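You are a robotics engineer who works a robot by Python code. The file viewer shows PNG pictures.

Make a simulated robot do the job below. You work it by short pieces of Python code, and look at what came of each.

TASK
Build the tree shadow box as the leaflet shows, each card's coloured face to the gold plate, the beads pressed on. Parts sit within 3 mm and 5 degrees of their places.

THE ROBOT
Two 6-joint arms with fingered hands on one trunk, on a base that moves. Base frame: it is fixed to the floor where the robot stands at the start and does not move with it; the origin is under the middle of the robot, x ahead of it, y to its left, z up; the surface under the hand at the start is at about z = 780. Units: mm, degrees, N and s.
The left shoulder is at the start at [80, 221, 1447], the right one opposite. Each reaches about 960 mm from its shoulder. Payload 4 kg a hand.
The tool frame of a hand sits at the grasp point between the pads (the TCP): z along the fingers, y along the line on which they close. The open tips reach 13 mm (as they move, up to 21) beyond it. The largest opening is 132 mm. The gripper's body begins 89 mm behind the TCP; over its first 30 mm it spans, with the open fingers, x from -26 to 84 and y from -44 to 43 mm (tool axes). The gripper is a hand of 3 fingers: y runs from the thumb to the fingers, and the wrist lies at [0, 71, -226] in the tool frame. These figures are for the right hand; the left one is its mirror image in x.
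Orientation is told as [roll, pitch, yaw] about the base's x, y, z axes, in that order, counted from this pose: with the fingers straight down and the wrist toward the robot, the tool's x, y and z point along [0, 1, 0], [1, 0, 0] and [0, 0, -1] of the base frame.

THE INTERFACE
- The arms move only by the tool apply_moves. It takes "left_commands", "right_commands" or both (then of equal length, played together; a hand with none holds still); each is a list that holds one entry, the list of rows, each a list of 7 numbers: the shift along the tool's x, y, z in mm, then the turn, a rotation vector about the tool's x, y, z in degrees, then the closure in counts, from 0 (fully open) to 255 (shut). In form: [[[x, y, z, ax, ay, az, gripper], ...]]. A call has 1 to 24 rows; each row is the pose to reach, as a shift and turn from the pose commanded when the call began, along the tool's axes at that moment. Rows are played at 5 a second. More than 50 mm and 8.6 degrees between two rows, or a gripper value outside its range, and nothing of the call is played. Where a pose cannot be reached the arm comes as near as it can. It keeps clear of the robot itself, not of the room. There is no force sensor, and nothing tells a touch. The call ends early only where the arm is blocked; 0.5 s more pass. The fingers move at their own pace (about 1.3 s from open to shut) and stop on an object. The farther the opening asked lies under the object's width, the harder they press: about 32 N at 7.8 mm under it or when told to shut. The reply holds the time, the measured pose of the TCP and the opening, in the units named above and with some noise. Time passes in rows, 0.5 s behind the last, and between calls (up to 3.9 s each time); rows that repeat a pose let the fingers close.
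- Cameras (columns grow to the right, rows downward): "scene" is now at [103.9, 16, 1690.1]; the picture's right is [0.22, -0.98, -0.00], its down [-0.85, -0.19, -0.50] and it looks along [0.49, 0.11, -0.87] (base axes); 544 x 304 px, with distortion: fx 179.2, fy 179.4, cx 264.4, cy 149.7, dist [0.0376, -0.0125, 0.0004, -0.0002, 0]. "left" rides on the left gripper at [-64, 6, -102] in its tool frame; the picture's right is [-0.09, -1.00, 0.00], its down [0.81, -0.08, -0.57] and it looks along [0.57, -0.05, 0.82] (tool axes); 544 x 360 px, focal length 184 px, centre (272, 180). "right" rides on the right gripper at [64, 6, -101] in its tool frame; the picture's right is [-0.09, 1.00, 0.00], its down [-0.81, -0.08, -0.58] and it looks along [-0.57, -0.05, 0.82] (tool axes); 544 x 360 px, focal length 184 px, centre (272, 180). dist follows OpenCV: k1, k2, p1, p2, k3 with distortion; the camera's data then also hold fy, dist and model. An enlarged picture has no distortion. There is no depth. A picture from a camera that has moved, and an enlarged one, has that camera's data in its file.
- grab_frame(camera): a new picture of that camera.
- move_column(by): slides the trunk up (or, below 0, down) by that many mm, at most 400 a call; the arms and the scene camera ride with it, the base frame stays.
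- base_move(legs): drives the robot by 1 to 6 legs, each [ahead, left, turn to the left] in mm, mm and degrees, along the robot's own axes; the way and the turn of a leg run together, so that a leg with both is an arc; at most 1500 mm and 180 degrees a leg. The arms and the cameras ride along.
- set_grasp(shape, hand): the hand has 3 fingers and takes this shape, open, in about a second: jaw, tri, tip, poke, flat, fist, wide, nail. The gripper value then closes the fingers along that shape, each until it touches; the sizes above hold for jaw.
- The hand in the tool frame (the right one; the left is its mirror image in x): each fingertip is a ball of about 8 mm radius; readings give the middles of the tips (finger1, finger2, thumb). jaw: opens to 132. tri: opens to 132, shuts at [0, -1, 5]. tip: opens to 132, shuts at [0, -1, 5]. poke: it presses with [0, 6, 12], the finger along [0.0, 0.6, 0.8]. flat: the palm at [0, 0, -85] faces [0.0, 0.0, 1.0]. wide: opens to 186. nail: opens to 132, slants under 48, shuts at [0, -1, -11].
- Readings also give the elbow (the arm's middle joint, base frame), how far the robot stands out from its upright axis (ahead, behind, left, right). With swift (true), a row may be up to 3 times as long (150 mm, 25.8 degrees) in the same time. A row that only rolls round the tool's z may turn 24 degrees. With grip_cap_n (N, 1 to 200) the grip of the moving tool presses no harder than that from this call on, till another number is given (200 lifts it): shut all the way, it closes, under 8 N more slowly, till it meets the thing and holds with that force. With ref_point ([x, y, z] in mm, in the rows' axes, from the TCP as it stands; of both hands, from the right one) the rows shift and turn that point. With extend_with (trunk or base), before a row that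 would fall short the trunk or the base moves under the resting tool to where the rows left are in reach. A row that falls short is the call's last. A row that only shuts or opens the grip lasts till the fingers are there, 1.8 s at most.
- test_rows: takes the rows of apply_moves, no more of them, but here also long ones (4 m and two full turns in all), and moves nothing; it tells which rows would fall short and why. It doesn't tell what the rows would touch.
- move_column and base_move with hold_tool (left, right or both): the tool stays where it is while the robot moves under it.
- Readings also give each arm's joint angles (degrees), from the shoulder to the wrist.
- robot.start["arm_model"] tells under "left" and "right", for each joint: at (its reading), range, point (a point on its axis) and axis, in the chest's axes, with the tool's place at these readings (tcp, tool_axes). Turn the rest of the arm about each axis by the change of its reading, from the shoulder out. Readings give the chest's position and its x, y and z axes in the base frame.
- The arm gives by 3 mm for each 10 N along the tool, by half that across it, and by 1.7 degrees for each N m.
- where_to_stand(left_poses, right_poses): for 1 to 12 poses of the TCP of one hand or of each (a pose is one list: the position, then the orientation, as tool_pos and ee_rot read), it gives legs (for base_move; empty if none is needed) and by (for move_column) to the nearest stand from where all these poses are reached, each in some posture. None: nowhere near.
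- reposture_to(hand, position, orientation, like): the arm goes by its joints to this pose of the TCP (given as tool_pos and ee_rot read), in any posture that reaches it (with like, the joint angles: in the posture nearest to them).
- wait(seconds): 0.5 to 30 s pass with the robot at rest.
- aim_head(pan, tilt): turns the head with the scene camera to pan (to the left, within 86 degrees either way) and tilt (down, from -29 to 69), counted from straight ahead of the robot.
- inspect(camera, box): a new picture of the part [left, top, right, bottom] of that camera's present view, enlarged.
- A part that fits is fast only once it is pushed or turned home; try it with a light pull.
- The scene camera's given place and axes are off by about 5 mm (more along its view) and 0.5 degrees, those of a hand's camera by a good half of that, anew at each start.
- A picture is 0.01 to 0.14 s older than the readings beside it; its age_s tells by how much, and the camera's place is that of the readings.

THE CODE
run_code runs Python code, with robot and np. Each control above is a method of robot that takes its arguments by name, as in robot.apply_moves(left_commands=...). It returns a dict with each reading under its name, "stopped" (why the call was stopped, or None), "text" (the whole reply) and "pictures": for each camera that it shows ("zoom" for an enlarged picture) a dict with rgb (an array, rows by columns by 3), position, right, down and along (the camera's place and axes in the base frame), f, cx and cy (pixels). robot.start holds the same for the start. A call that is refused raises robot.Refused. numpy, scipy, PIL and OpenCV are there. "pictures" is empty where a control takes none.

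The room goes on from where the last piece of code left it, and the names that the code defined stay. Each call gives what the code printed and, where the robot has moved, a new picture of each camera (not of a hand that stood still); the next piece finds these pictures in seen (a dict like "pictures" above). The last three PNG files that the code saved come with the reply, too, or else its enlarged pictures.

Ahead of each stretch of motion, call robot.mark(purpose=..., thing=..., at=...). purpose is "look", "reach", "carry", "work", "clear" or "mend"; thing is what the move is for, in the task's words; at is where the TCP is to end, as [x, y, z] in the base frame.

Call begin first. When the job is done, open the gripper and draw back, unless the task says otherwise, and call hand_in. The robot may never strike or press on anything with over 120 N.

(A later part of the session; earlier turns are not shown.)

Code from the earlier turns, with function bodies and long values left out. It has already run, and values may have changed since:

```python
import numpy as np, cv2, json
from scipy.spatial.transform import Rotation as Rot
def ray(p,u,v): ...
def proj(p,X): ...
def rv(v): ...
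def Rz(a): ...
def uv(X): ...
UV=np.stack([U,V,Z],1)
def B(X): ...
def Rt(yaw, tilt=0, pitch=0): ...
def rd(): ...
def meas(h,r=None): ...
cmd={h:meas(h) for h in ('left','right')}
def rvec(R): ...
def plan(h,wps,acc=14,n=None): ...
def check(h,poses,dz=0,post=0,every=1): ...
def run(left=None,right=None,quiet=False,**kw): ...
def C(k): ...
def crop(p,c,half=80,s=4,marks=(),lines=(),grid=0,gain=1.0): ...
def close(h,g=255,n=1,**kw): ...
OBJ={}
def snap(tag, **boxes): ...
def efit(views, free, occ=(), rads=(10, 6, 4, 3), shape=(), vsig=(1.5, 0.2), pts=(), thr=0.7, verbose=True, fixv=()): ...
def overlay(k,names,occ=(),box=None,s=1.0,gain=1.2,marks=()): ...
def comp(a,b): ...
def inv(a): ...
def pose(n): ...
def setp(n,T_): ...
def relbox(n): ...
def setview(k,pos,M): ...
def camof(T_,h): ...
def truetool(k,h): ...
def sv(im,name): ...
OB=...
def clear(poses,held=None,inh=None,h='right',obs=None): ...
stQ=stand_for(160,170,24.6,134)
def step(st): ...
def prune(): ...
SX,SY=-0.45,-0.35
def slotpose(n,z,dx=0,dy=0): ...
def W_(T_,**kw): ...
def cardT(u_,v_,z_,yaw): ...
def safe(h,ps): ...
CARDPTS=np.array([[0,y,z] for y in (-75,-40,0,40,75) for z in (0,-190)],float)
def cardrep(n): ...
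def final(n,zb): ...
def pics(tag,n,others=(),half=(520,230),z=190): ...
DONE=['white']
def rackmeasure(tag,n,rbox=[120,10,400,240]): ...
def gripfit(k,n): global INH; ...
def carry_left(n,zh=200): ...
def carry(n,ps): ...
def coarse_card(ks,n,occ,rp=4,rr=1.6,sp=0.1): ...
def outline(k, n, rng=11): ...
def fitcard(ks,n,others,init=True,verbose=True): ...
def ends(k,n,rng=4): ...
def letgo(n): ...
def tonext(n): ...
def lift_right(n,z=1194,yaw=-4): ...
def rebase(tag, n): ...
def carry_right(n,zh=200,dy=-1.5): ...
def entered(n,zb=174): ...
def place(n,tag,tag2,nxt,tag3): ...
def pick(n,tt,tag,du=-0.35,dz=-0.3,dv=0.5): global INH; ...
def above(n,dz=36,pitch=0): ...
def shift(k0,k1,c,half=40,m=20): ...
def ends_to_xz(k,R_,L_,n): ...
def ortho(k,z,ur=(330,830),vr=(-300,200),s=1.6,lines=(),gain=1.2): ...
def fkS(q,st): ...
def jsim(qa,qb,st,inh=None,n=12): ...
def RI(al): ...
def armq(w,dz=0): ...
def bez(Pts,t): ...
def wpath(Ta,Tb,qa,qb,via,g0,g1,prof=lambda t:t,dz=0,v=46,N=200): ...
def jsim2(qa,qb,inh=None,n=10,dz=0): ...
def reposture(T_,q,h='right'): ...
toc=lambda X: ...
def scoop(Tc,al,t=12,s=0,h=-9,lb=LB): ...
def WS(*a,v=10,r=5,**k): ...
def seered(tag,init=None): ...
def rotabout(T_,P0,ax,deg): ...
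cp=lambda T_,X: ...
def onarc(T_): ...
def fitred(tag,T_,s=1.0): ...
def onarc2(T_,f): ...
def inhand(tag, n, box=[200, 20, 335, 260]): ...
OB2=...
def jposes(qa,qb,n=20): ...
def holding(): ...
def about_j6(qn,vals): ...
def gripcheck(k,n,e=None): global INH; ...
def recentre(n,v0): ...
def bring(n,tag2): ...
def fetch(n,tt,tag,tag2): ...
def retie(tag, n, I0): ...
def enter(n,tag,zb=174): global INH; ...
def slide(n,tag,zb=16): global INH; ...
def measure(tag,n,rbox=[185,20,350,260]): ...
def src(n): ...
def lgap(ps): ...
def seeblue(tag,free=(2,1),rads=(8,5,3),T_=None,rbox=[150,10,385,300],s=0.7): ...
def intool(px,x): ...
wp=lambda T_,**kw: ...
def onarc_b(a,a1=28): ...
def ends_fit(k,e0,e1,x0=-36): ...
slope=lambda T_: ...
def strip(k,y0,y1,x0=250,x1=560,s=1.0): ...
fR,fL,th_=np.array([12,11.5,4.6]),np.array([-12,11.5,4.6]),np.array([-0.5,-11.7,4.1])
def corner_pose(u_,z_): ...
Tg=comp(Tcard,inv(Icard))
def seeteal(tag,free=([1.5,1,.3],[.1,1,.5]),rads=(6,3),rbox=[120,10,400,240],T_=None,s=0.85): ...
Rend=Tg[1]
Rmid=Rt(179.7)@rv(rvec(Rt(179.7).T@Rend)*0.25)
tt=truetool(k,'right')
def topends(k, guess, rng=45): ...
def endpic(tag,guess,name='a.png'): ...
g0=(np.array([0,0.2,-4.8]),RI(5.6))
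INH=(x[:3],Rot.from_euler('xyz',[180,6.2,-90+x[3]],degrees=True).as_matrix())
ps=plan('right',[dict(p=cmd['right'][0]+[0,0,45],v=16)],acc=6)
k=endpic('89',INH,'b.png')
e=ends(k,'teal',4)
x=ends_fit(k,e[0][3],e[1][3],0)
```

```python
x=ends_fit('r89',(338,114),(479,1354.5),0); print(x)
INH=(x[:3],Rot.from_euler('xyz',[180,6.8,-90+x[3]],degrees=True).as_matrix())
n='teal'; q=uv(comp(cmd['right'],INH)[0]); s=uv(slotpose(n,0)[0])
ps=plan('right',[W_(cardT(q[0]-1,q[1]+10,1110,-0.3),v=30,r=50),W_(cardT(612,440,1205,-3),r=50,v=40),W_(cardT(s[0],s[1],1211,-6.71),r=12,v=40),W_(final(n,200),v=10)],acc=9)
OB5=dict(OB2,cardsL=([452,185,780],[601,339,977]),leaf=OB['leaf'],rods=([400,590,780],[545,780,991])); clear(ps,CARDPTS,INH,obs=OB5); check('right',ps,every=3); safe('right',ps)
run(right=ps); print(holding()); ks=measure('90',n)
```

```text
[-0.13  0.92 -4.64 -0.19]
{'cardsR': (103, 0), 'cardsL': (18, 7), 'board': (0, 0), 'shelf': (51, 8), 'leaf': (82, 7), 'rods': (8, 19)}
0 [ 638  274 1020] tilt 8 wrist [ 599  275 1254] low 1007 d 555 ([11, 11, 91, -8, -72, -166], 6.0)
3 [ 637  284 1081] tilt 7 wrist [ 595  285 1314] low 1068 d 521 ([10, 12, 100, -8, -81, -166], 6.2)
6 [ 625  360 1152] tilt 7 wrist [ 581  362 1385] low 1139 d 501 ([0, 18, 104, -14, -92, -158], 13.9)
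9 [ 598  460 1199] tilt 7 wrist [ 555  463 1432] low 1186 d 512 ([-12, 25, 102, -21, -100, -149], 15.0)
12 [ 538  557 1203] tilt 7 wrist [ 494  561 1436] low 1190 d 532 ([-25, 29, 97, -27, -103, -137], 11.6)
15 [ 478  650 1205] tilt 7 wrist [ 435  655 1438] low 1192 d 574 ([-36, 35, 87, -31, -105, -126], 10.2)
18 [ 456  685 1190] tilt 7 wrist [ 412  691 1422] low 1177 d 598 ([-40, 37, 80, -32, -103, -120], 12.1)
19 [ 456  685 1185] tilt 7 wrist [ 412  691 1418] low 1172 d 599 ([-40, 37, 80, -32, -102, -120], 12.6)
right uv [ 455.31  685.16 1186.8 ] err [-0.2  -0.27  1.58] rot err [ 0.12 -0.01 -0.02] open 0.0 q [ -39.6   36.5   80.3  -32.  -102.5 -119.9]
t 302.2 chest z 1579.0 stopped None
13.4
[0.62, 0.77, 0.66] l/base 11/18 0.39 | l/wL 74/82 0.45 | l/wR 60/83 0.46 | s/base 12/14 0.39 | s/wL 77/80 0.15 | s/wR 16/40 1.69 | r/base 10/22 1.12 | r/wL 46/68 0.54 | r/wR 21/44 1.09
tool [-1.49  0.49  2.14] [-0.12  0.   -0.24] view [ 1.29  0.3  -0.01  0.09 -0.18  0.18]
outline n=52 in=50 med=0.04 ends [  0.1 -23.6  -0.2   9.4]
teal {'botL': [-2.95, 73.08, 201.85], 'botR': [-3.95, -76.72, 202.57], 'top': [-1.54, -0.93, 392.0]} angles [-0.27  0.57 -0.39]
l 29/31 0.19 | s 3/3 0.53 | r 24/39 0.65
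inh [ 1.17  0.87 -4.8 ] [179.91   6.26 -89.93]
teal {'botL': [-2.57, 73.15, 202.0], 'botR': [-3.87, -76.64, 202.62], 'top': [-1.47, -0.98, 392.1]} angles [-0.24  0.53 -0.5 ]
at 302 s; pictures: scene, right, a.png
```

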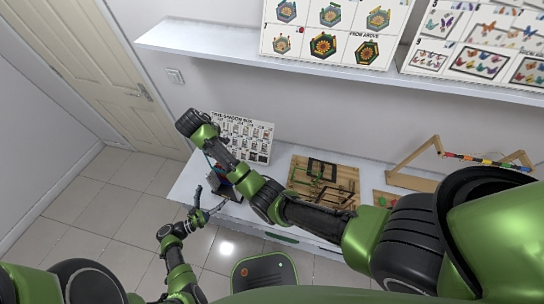

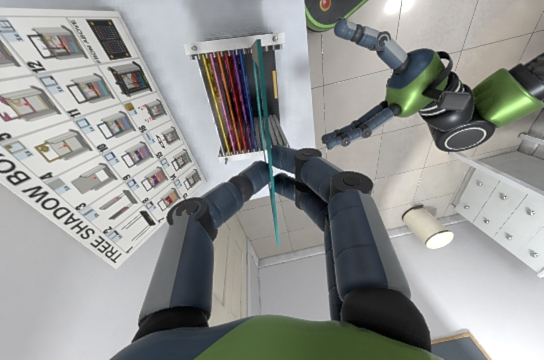

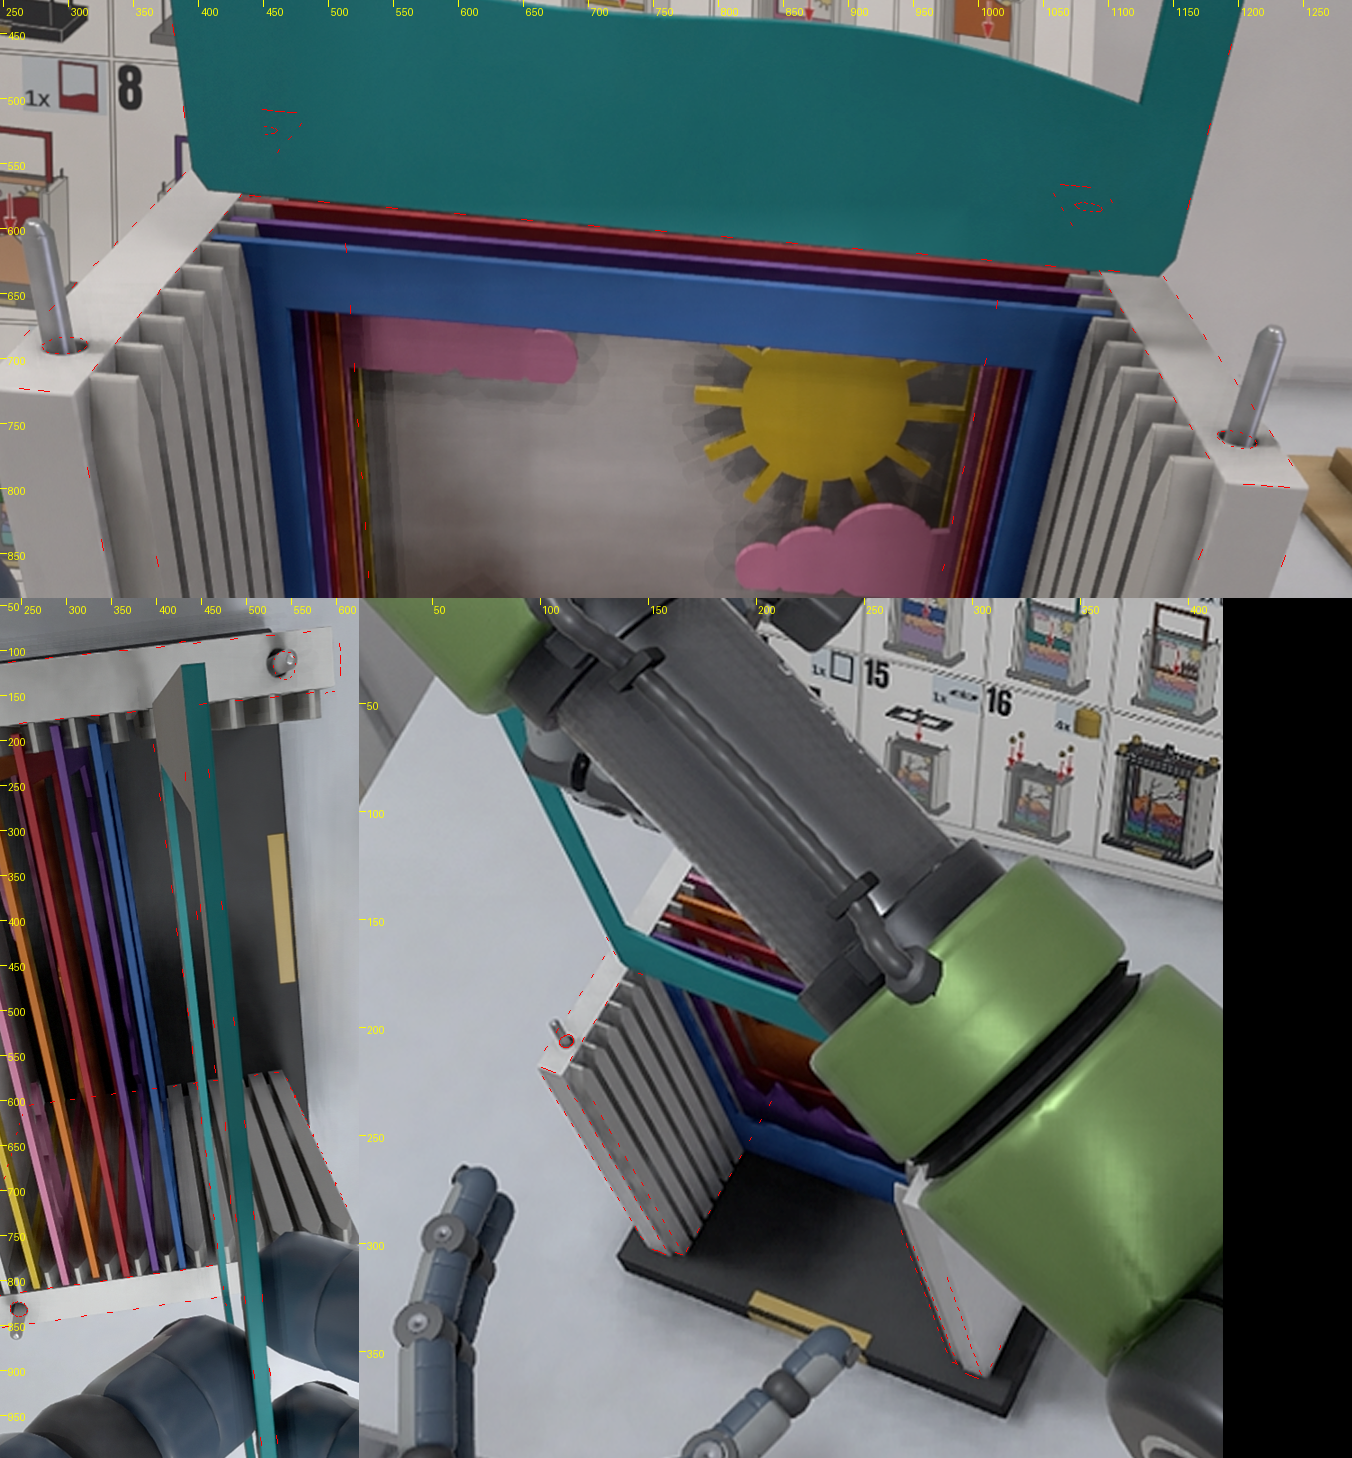

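```python
def place(n,tag,tag2,nxt,tag3):
    enter(n,tag); measure(tag2,n)
    assert entered(n),'not entered'
    assert slide(n,tag2,zb=17) is None
    letgo(n)
    if nxt: 
        tonext(nxt); import shutil; shutil.copy('a.png','b.png'); return rackmeasure(tag3,nxt)
tt=place('teal','90','91','brown','92')
```

```text
right uv [ 460.96  686.09 1158.2 ] err [ 3.67  0.11 -1.02] rot err [ 0.24 -0.02  0.22] open 0.0 q [ -39.2   35.7   76.8  -31.5  -98.6 -117.9]
t 303.9 chest z 1579.0 stopped None
[0.68, 0.77, 0.64] l/base 12/20 0.43 | l/wL 82/90 0.42 | l/wR 67/96 0.57 | s/base 12/14 0.38 | s/wL 78/80 0.15 | s/wR 15/38 1.70 | r/base 10/13 0.44 | r/wL 56/64 0.33 | r/wR 20/38 0.93
tool [ 1.89  0.87 -0.28] [ 0.21  0.16 -0.03] view [ 0.65 -1.1  -1.    0.03  0.01  0.25]
outline n=51 in=46 med=0.05 ends [ -0.  -23.    0.4   1.6]
teal {'botL': [1.18, 75.47, 173.43], 'botR': [-0.25, -74.32, 174.77], 'top': [3.45, 2.25, 363.87]} angles [-0.51  0.9  -0.56]
l 26/32 0.37 | s 2/2 0.20 | r 39/54 0.66
inh [-0.35  0.66 -4.91] [179.45   5.98 -90.14]
teal {'botL': [0.87, 75.37, 173.36], 'botR': [0.08, -74.42, 174.62], 'top': [3.78, 2.05, 363.75]} angles [-0.48  1.   -0.31]
right uv [ 455.65  685.45 1003.2 ] err [ 0.47 -0.07  0.93] rot err [-0.04  0.1   0.35] open 6.0 q [ -42.1   31.2   56.9  -38.9  -77.3 -101.5]
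t 307.6 chest z 1579.2 stopped None
stand [ -4.  178.1  24.3] None t 314.0
right uv [ 496.6    96.12 1019.  ] err [ 1.94  1.9  -0.2 ] rot err [ 0.1  -0.4   0.35] open 8.3 q [   6.2  -15.5  117.9  -13.   -64.2 -160.1]
t 314.0 chest z 1579.4 stopped None
(array([1.5, 0.5, 0.5]), 0.79, 0.31)
brown 38/40 0.24 | black 59/79 0.44 | lid 101/104 0.30
tool [ 496.22   94.35 1018.54] [ 1.56  0.13 -0.66] [-0.03 -0.22  0.44]
brown [492.16  92.75 975.25] moved [-0.04  0.01  0.02] [ 0.04 -0.71 -0.28] [(np.int64(32), 37)]
at 314 s; pictures: scene, right, left, b.png, a.png
```

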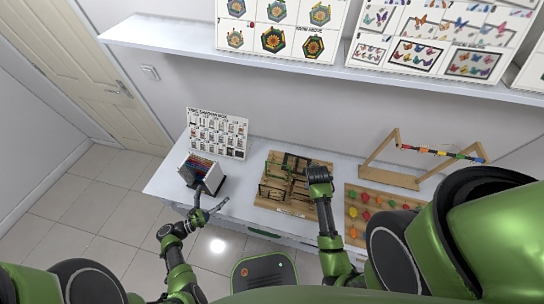

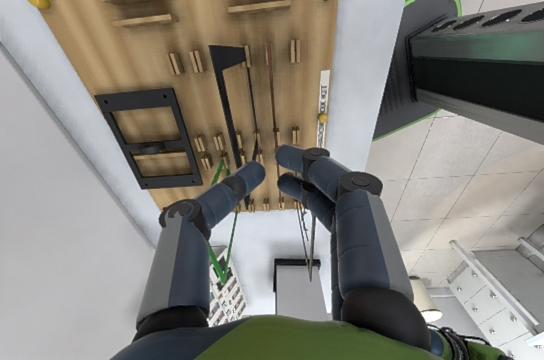

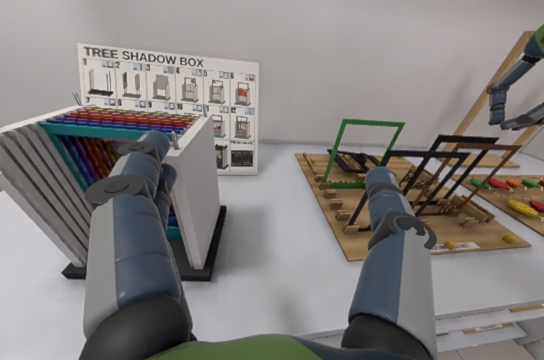

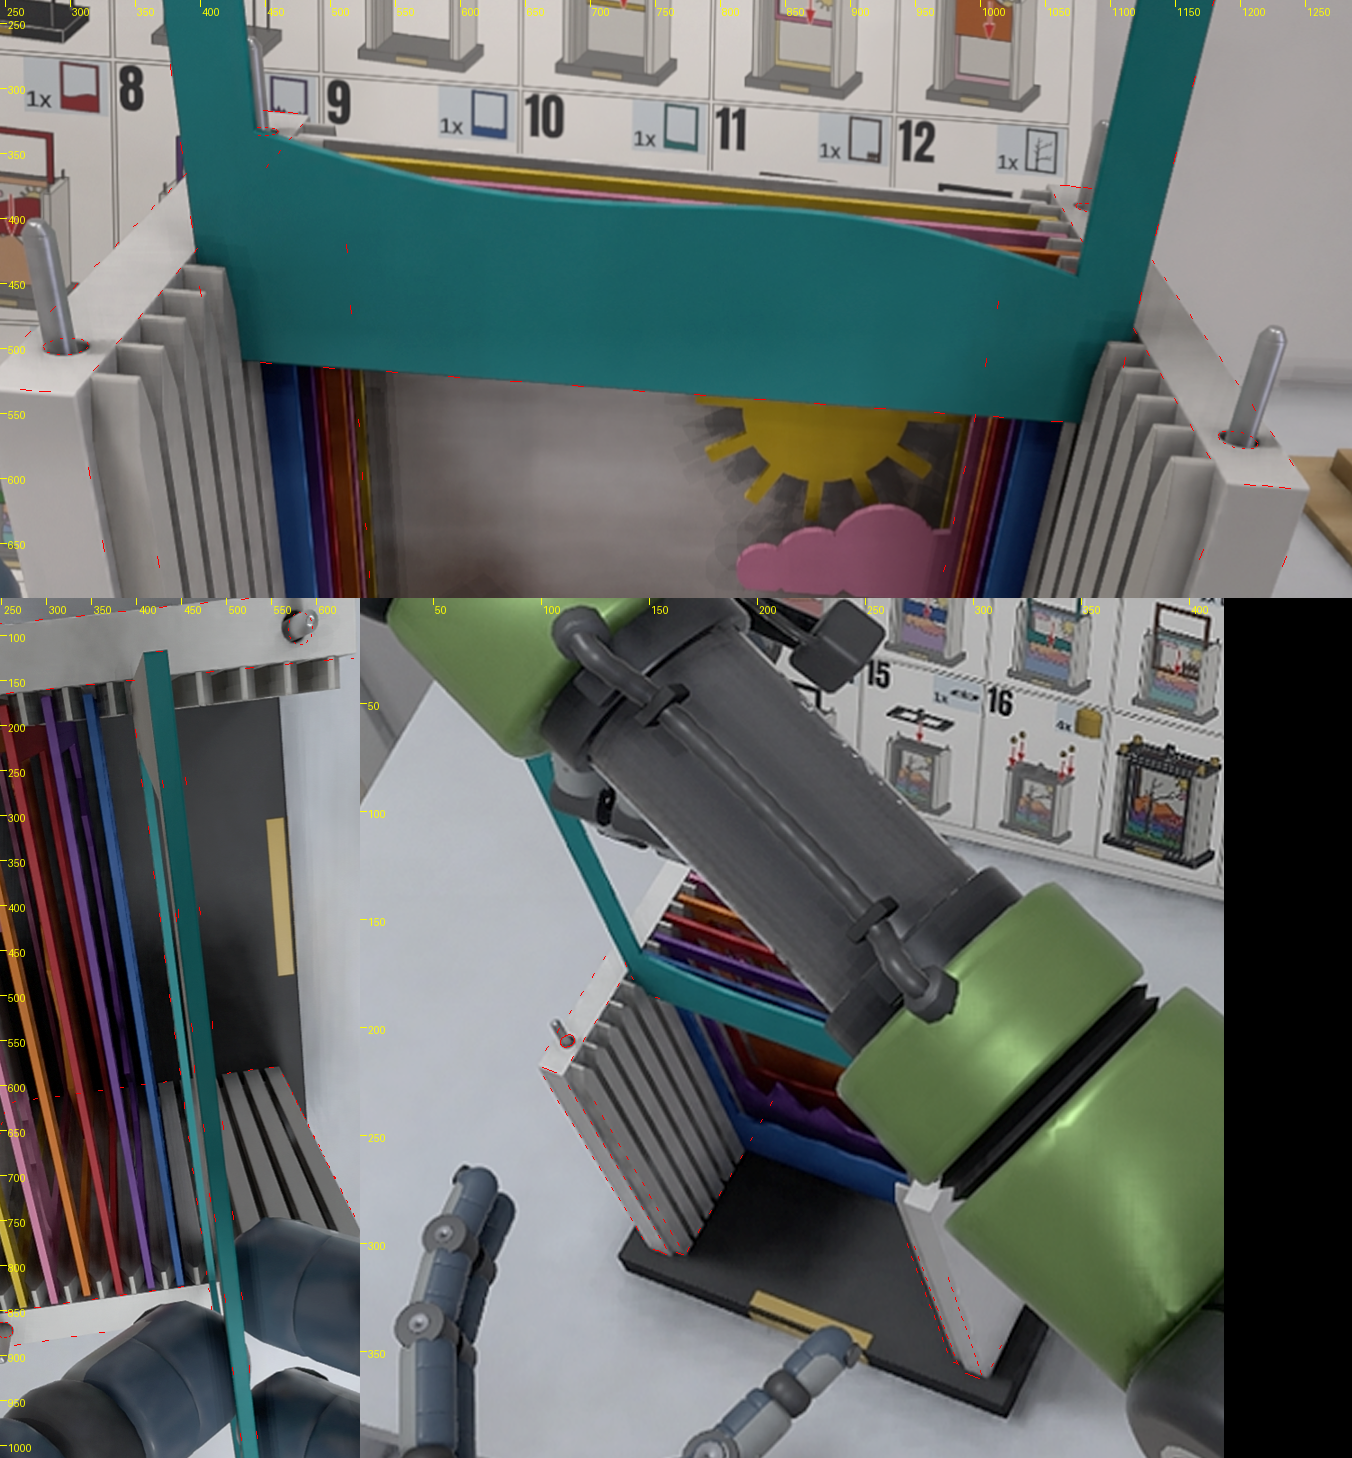

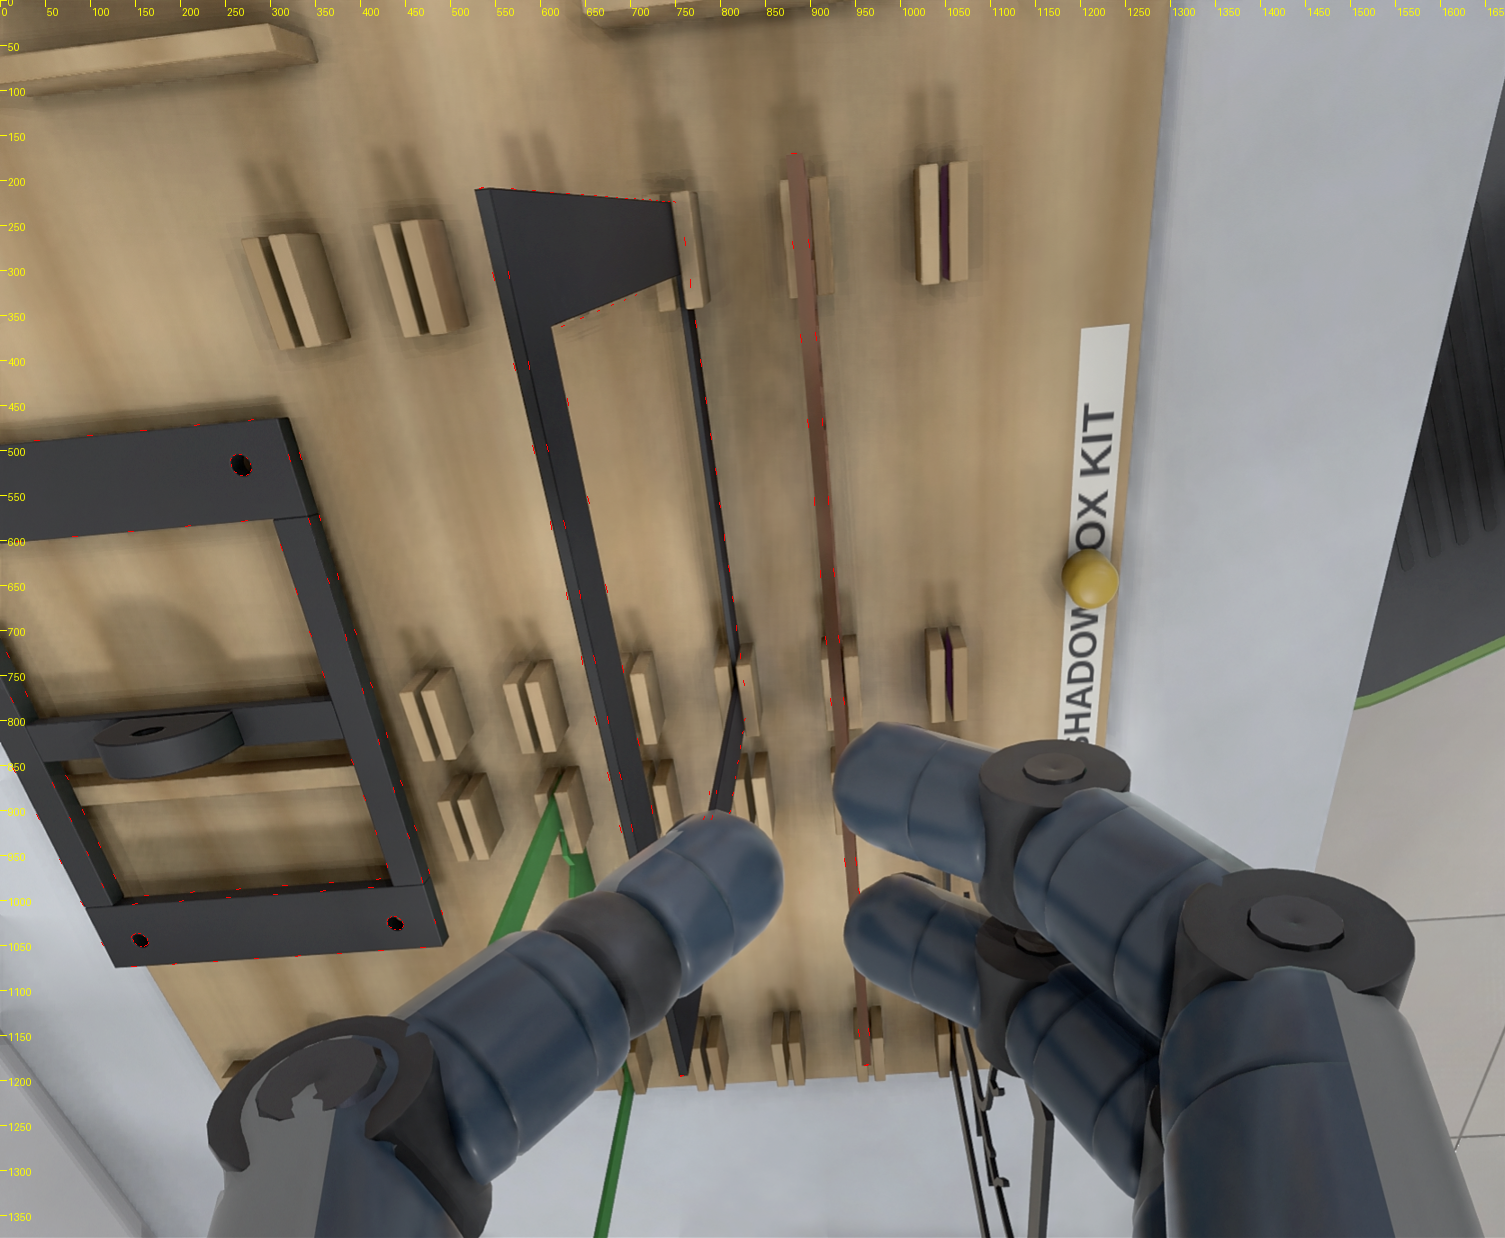

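```python
c=C('r92'); t92=truetool('r92','right')
def intool2(px,x):
    o,d=ray(c,*px); o=t92[1].T@(o-t92[0]); d=t92[1].T@d; return o+d*(x-o[0])/d[0]
# outer (upper) silhouette of the thumb in the picture, taken in its mid plane
for px in ((795,900),(740,935),(680,985),(640,992),(585,1035),(490,1090),(400,1150),(330,1160),(232,1240),(868,980),(690,1080),(385,1205)): print(px,np.round(intool2(px,-0.5),1))
print(rd()['right_fingertips'])
```

```text
(795, 900) [ -0.5 -14.8  23.7]
(740, 935) [ -0.5 -21.2  15.5]
(680, 985) [ -0.5 -27.2   4.7]
(640, 992) [ -0.5 -31.9   3.8]
(585, 1035) [ -0.5 -36.6  -4.3]
(490, 1090) [ -0.5 -44.9 -13.4]
(400, 1150) [ -0.5 -51.4 -22.4]
(330, 1160) [ -0.5 -58.4 -23.2]
(232, 1240) [ -0.5 -63.2 -33.8]
(868, 980) [-0.5 -4.3  2.7]
(690, 1080) [ -0.5 -22.8 -14.1]
(385, 1205) [ -0.5 -49.7 -30.3]
[[11.8, 12.0, 5.2], [-11.9, 11.0, 4.5], [-0.4, -13.5, 3.9]]
at 314 s; pictures: none, as the robot has not moved
```

```python
def ends2(k,guess,n):
    # the ends of the top edge: the longest reach found on a few parallel lines
    c=C(k); res=[[],[]]
    for dy in np.arange(-1.5,1.6,0.25):
        setp(n,comp(cmd['right'],(guess[0]+[0,dy,0],guess[1]))); e=ends(k,n,5)
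        for i in (0,1): res[i].append(e[i][3])
    out=[]
    for i,sg in ((0,-1),(1,1)):
        a=np.array(res[i]); best=None
        for j in range(len(a)):
            g=np.abs(a[:,1]-a[j,1])<2.2
            if g.sum()>=4 and (best is None or g.sum()>best.sum()): best=g
        out.append(a[best].mean(0) if best is not None else a[len(a)//2])
    return out
def gripnow(tag,n,guess,name):
    k=endpic(tag,guess,name); e=ends2(k,guess,n); x=ends_fit(k,e[0],e[1],0); print(tag,'ends',np.round(e[0],1),np.round(e[1],1),'grip',x,'gap',round(holding(),1)); return x
def pick2(n,tt,tag,tag2,slot_u,depth=4.3,pitch=4,lift=30):
    global INH
    cmd['right']=tt; q=uv(OBJ[n]['p']); I0=(np.array([0,0.6,-depth]),RI(pitch))
    ug=q[0]+np.clip(slot_u-q[0],-0.8,0.8); Tg=comp(cardT(ug,q[1],975.2,-0.3),inv(I0))
    ps=plan('right',[dict(p=Tg[0]+[0,0,20],R=Tg[1],v=14,r=6),dict(p=Tg[0],v=8)],acc=7); safe('right',ps)
    run(right=ps,quiet=True); close('right',255)
    x=gripnow(tag,n,(np.array([0,0.6,-depth]),RI(5)),'a.png'); assert abs(x[0])<5 and -6.3<x[2]<-3 and abs(x[3])<2,'grip looks different'
    INH=(x[:3],Rot.from_euler('xyz',[180,6.2,-90+x[3]],degrees=True).as_matrix())
    T0_=comp(cmd['right'],INH); p=uv(T0_[0]); err=uv(meas('right')[0])[0]-uv(cmd['right'][0])[0]
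    robot.mark(purpose='carry',thing=n+' card',at=[float(v_) for v_ in comp(final(n,20),inv(INH))[0]])
    Tl=(B([p[0]+slot_u-ug,p[1],p[2]+lift]),UV@Rz(-0.3+0*x[3])); t_=comp(Tl,inv((INH[0],RI(6.2))))
    ps=plan('right',[dict(p=t_[0],R=t_[1],v=9)],acc=4); safe('right',ps); run(right=ps)
    x2=gripnow(tag2,n,INH,'b.png'); INH=(x2[:3],Rot.from_euler('xyz',[180,6.2,-90+x2[3]],degrees=True).as_matrix()); setp(n,comp(cmd['right'],INH)); return x,x2
n='brown'; x,x2=pick2(n,tt,'93','94',494.0)
```

```text
right uv [494.29  93.05 971.2 ] err [1.03 0.3  0.33] rot err [ 0.2  -0.   -0.01] open 0.9 q [   7.5  -13.8  109.4  -11.3  -61.2 -160.2]
t 316.6 chest z 1578.4 stopped None
93 ends [338.8 128.3] [ 473.5 1364.9] grip [-1.    0.47 -5.78  0.18] gap 14.0
right uv [ 496.02   92.36 1000.5 ] err [ 1.94 -0.4  -0.37] rot err [-0.  -0.1 -0.1] open 1.1 q [   7.9  -12.2  113.3   -9.9  -68.6 -162.2]
t 318.4 chest z 1578.4 stopped None
94 ends [344.  128.4] [ 475.  1364.2] grip [-1.04  0.77 -5.65  0.23] gap 14.0
at 318 s; pictures: scene, right, a.png, b.png
```

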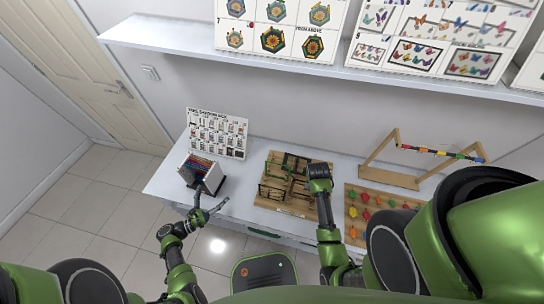

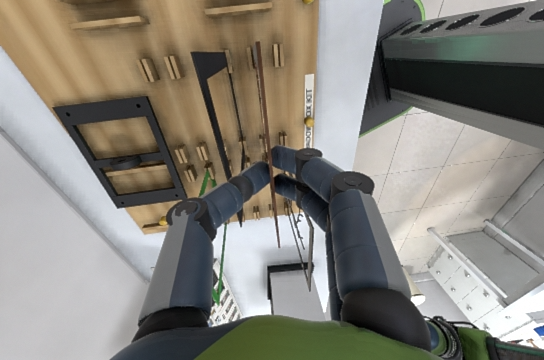

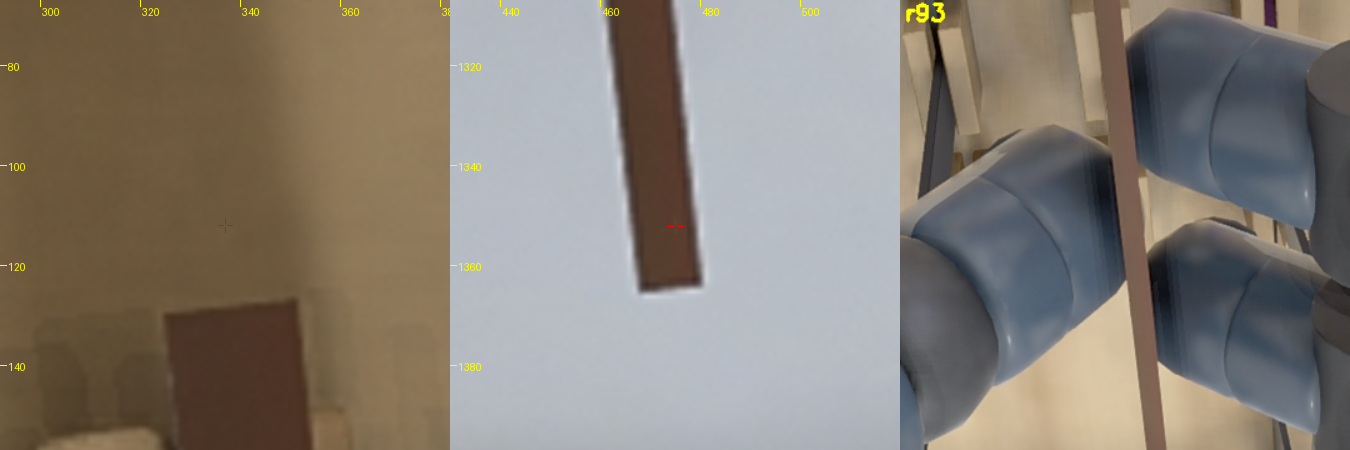

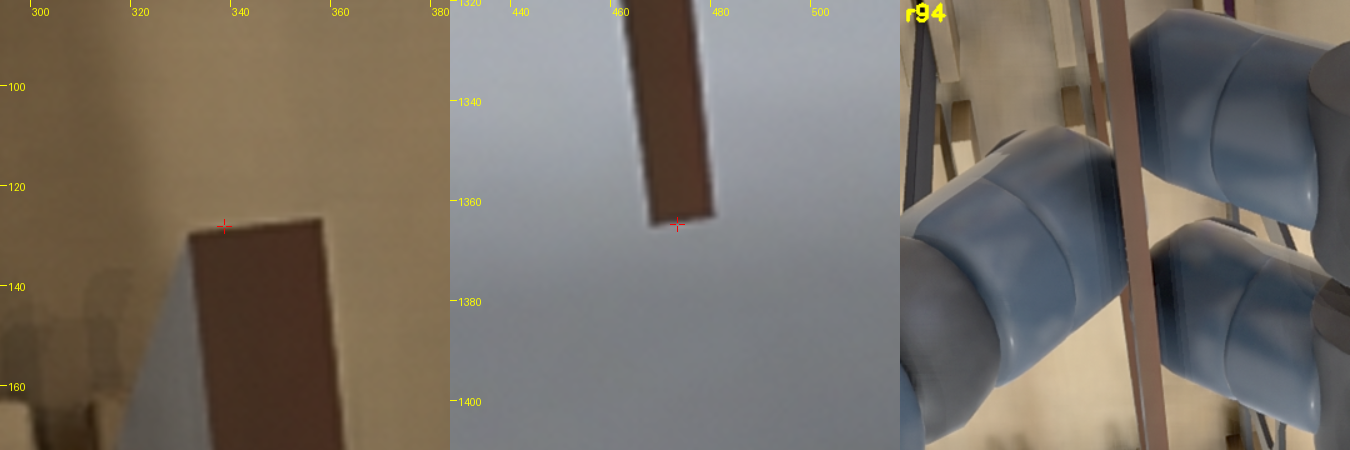

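```python
def onward_right(n,tag):
    q=uv(OBJ[n]['p'])
    ps=plan('right',[W_(cardT(q[0],q[1],q[2]+90,-1.5),v=30,r=30),W_(cardT(q[0],q[1],1194,-4),v=34)],acc=8); safe('right',ps); run(right=ps); holding()
    step(stQ); holding(); q=uv(comp(cmd['right'],INH)[0]); s=uv(slotpose(n,0)[0])
    ps=plan('right',[W_(cardT(q[0]+.55*(s[0]-q[0]),490,1211,-6),r=40,v=40),W_(cardT(s[0],s[1],1211,-6.71),r=12,v=40),W_(final(n,200),v=10)],acc=9); safe('right',ps); run(right=ps)
    print('gap',holding()); return measure(tag,n)
ks=onward_right(n,'95')
```

```text
right uv [ 494.59   95.09 1187.6 ] err [ 0.58  2.34 -0.7 ] rot err [-0.05 -0.4  -0.02] open 0.6 q [   7.1   -0.9  136.2  -11.8 -102.7 -165. ]
t 321.1 chest z 1578.4 stopped None
stand [ -8.  337.   24.8] None t 323.4
right uv [ 492.71  257.21 1188.1 ] err [-0.14  0.3  -0.2 ] rot err [ 0.05 -0.4  -0.02] open 0.6 q [   7.1   -0.9  136.3  -11.8 -102.8 -165. ]
t 323.4 chest z 1579.8 stopped None
right uv [ 443.25  686.71 1183.6 ] err [-2.02  0.98 -0.64] rot err [-0.16 -0.28  0.3 ] open 0.8 q [ -41.2   35.3   81.7  -33.2 -102.5 -119.8]
t 327.7 chest z 1578.7 stopped None
gap 14.05
[0.63, 0.78, 0.68] l/base 12/20 0.87 | l/wL 87/94 0.34 | l/wR 67/92 0.53 | s/base 9/12 0.57 | s/wL 68/72 0.15 | s/wR 1/8 1.63 | r/base 18/20 0.32 | r/wL 38/62 0.61 | r/wR 18/39 1.04
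tool [-4.78  1.59 -0.09] [-0.4  -0.59  0.09] view [ 3.11  0.42 -1.16  0.09 -0.37  0.14]
outline n=52 in=50 med=0.23 ends [ -0.2 -32.5  -0.   -0.5]
brown {'botL': [-6.62, 73.47, 198.29], 'botR': [-6.57, -76.31, 200.43], 'top': [-5.13, 1.29, 389.13]} angles [-0.82  0.44  0.01]
l 27/31 0.25 | r 28/36 0.48
inh [-1.28  0.79 -5.12] [179.49   5.1  -89.84]
brown {'botL': [-6.82, 73.44, 198.31], 'botR': [-6.41, -76.35, 200.47], 'top': [-5.07, 1.29, 389.17]} angles [-0.83  0.47  0.15]
at 328 s; pictures: scene, right, left, a.png
```

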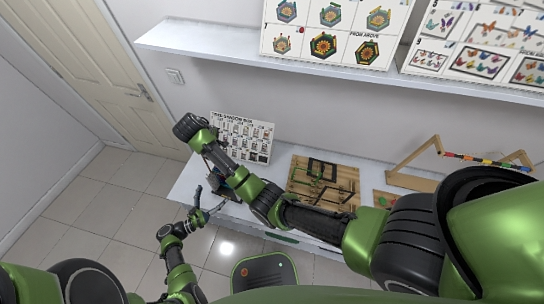

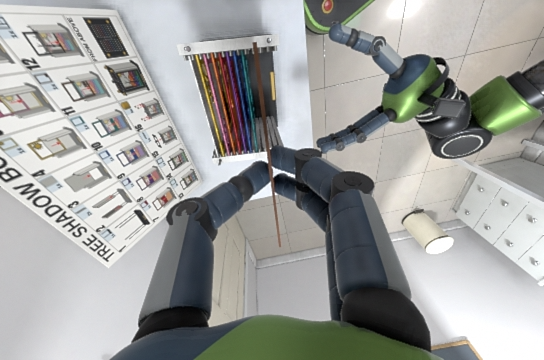

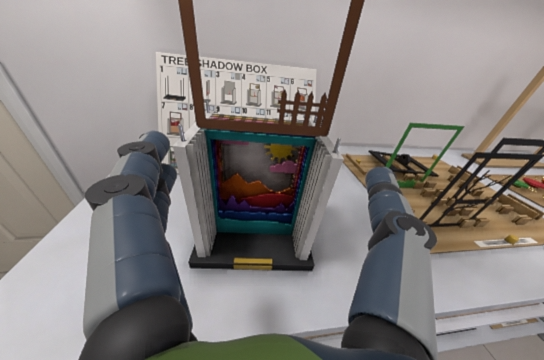

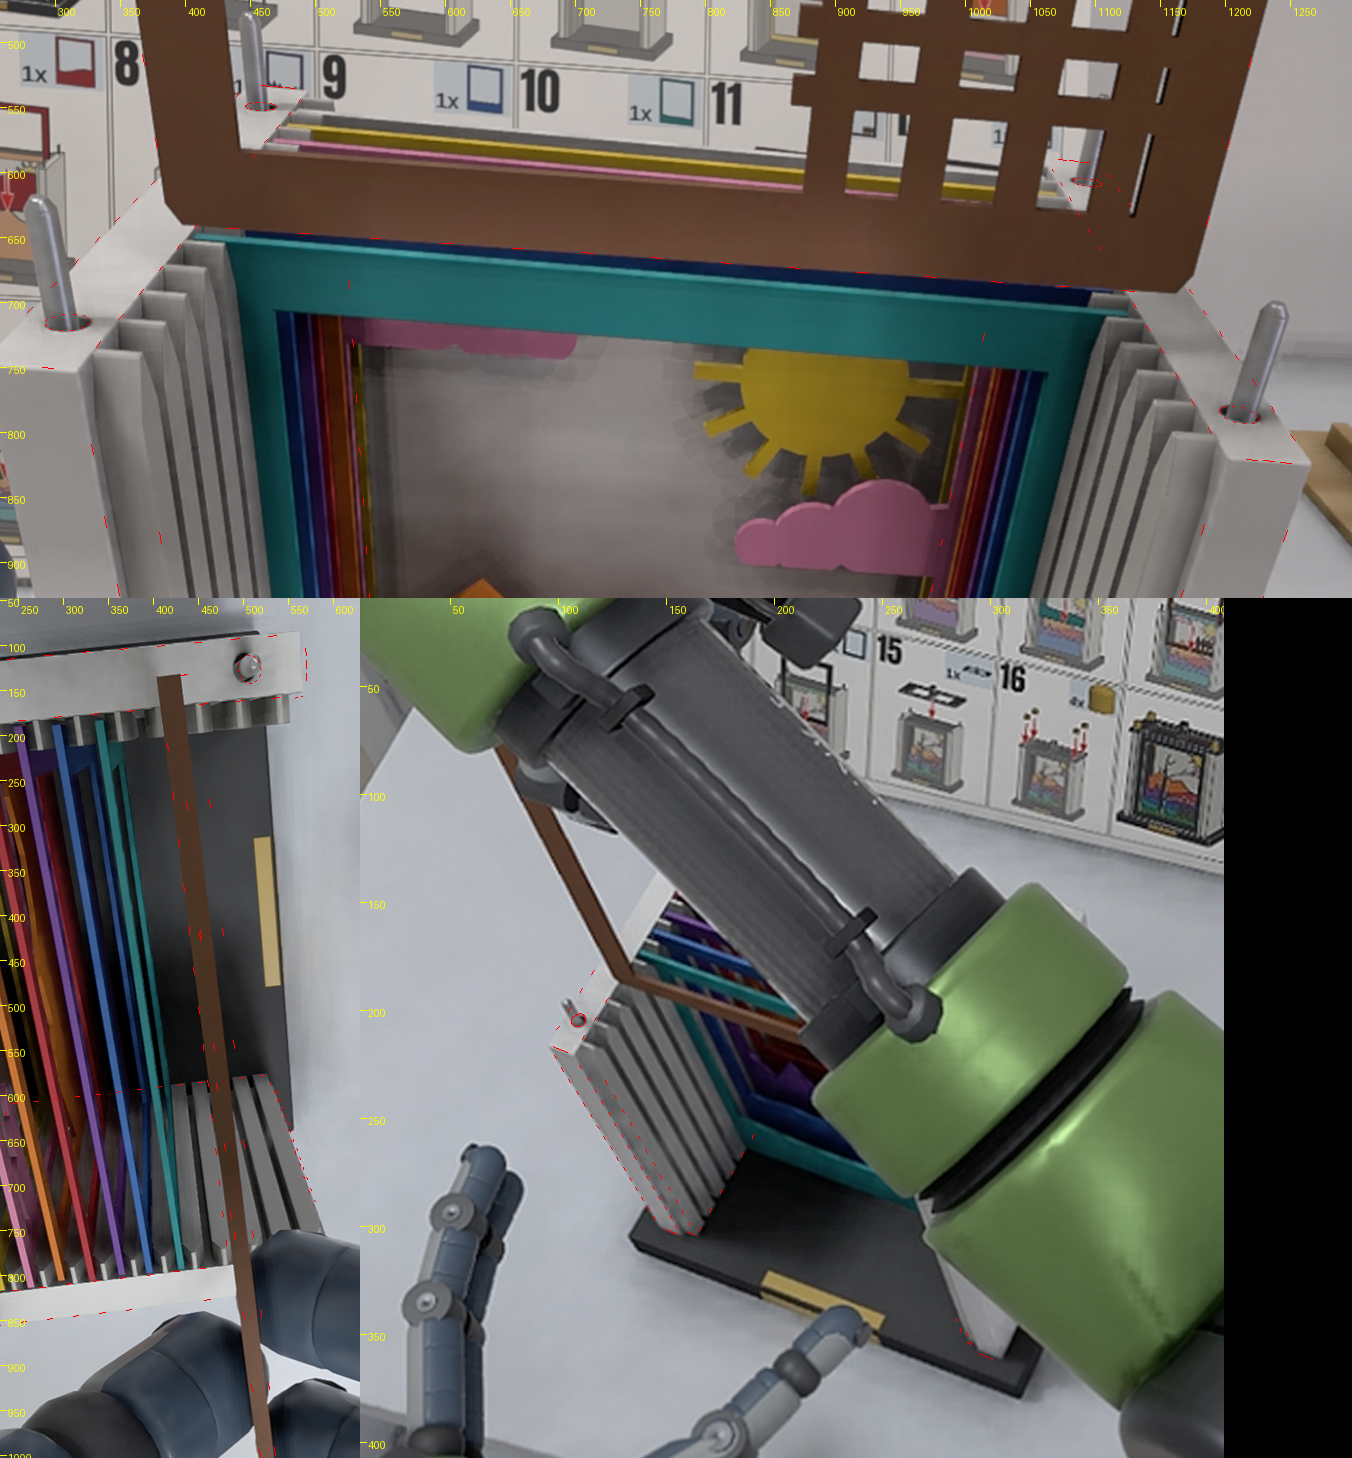

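```python
print(relbox('wL'),relbox('wR'),SX,SY)
keep={w_:pose(w_) for w_ in ('wL','wR')}
ks=['l95','s95','r95']
efit({k:['base','wL','wR'] for k in ks+['l90','r90','r91','l84','s84']},{'wL':([.7,.5,.05],[.15,.25,.4]),'wR':([1,.5,.05],[.15,.4,.4])},occ=DONE+['brown'],rads=(9,5,3),vsig=(1.8,0.15))
print(relbox('wL'),relbox('wR'))
fitcard(ks,n,['base','wL','wR']+DONE); pics('95',n,['base','wL','wR'])
```

```text
(array([ -0.36,  81.6 , 190.72]), array([  0.08,  -0.09, 179.95])) (array([ -0.92, -81.91, 190.84]), array([-0.02,  0.12, -0.7 ])) -0.45 -0.35
l95/base n=20 in=14 med=0.77 | l95/wL n=97 in=92 med=0.35 | l95/wR n=97 in=80 med=0.34 | s95/base n=12 in=10 med=0.25 | s95/wL n=73 in=67 med=0.08 | s95/wR n=4 in=4 med=0.08 | r95/base n=22 in=22 med=0.17 | r95/wL n=65 in=45 med=0.67 | r95/wR n=52 in=43 med=0.42 | l90/base n=18 in=11 med=0.68 | l90/wL n=79 in=74 med=0.37 | l90/wR n=79 in=71 med=0.20 | r90/base n=22 in=20 med=0.17 | r90/wL n=68 in=55 med=0.48 | r90/wR n=51 in=40 med=0.38 | r91/base n=12 in=10 med=0.38 | r91/wL n=63 in=59 med=0.28 | r91/wR n=47 in=37 med=0.51 | l84/base n=20 in=14 med=0.78 | l84/wL n=98 in=89 med=0.37 | l84/wR n=99 in=85 med=0.21 | s84/base n=13 in=11 med=0.25 | s84/wL n=77 in=74 med=0.12 | s84/wR n=20 in=13 med=0.25
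l95 [-2.99 -0.02 -1.82  0.11  0.17  0.13]
s95 [ 0.46 -0.54 -0.08 -0.01  0.05  0.1 ]
r95 [ 1.74  0.25 -2.3   0.   -0.22  0.17]
l90 [-2.39  1.15  0.08  0.13  0.19  0.16]
r90 [ 1.06  0.12 -0.74  0.   -0.23  0.18]
r91 [ 0.85 -1.04 -1.55  0.03 -0.1   0.06]
l84 [-2.15  0.81 -1.77  0.12  0.27  0.13]
s84 [ 0.41 -0.34  0.33  0.    0.04  0.06]
wL [480.46 765.03 990.88] [  0.06   0.01 173.57] sd [0.11 0.08 0.05 0.03 0.04 0.05]
wR [462.08 602.36 990.95] [ 0.   -0.03 -6.76] sd [0.13 0.08 0.05 0.03 0.05 0.05]
(array([  0.39,  81.49, 190.74]), array([   0.06,    0.01, -179.72])) (array([  1.14, -82.22, 190.81]), array([ 0.  , -0.03, -0.05]))
outline n=52 in=51 med=0.29 ends [ -0.2 -24.3  -0.   -3.6]
brown {'botL': [-6.05, 73.07, 198.42], 'botR': [-5.75, -76.71, 200.66], 'top': [-4.07, 1.03, 389.31]} angles [-0.86  0.56  0.11]
l 28/32 0.21 | r 21/30 0.54
inh [-1.54  0.71 -4.38] [179.37   5.13 -89.98]
brown {'botL': [-6.3, 72.96, 198.42], 'botR': [-5.39, -76.83, 200.58], 'top': [-3.97, 0.82, 389.27]} angles [-0.83  0.57  0.34]
at 328 s; pictures: a.png
```

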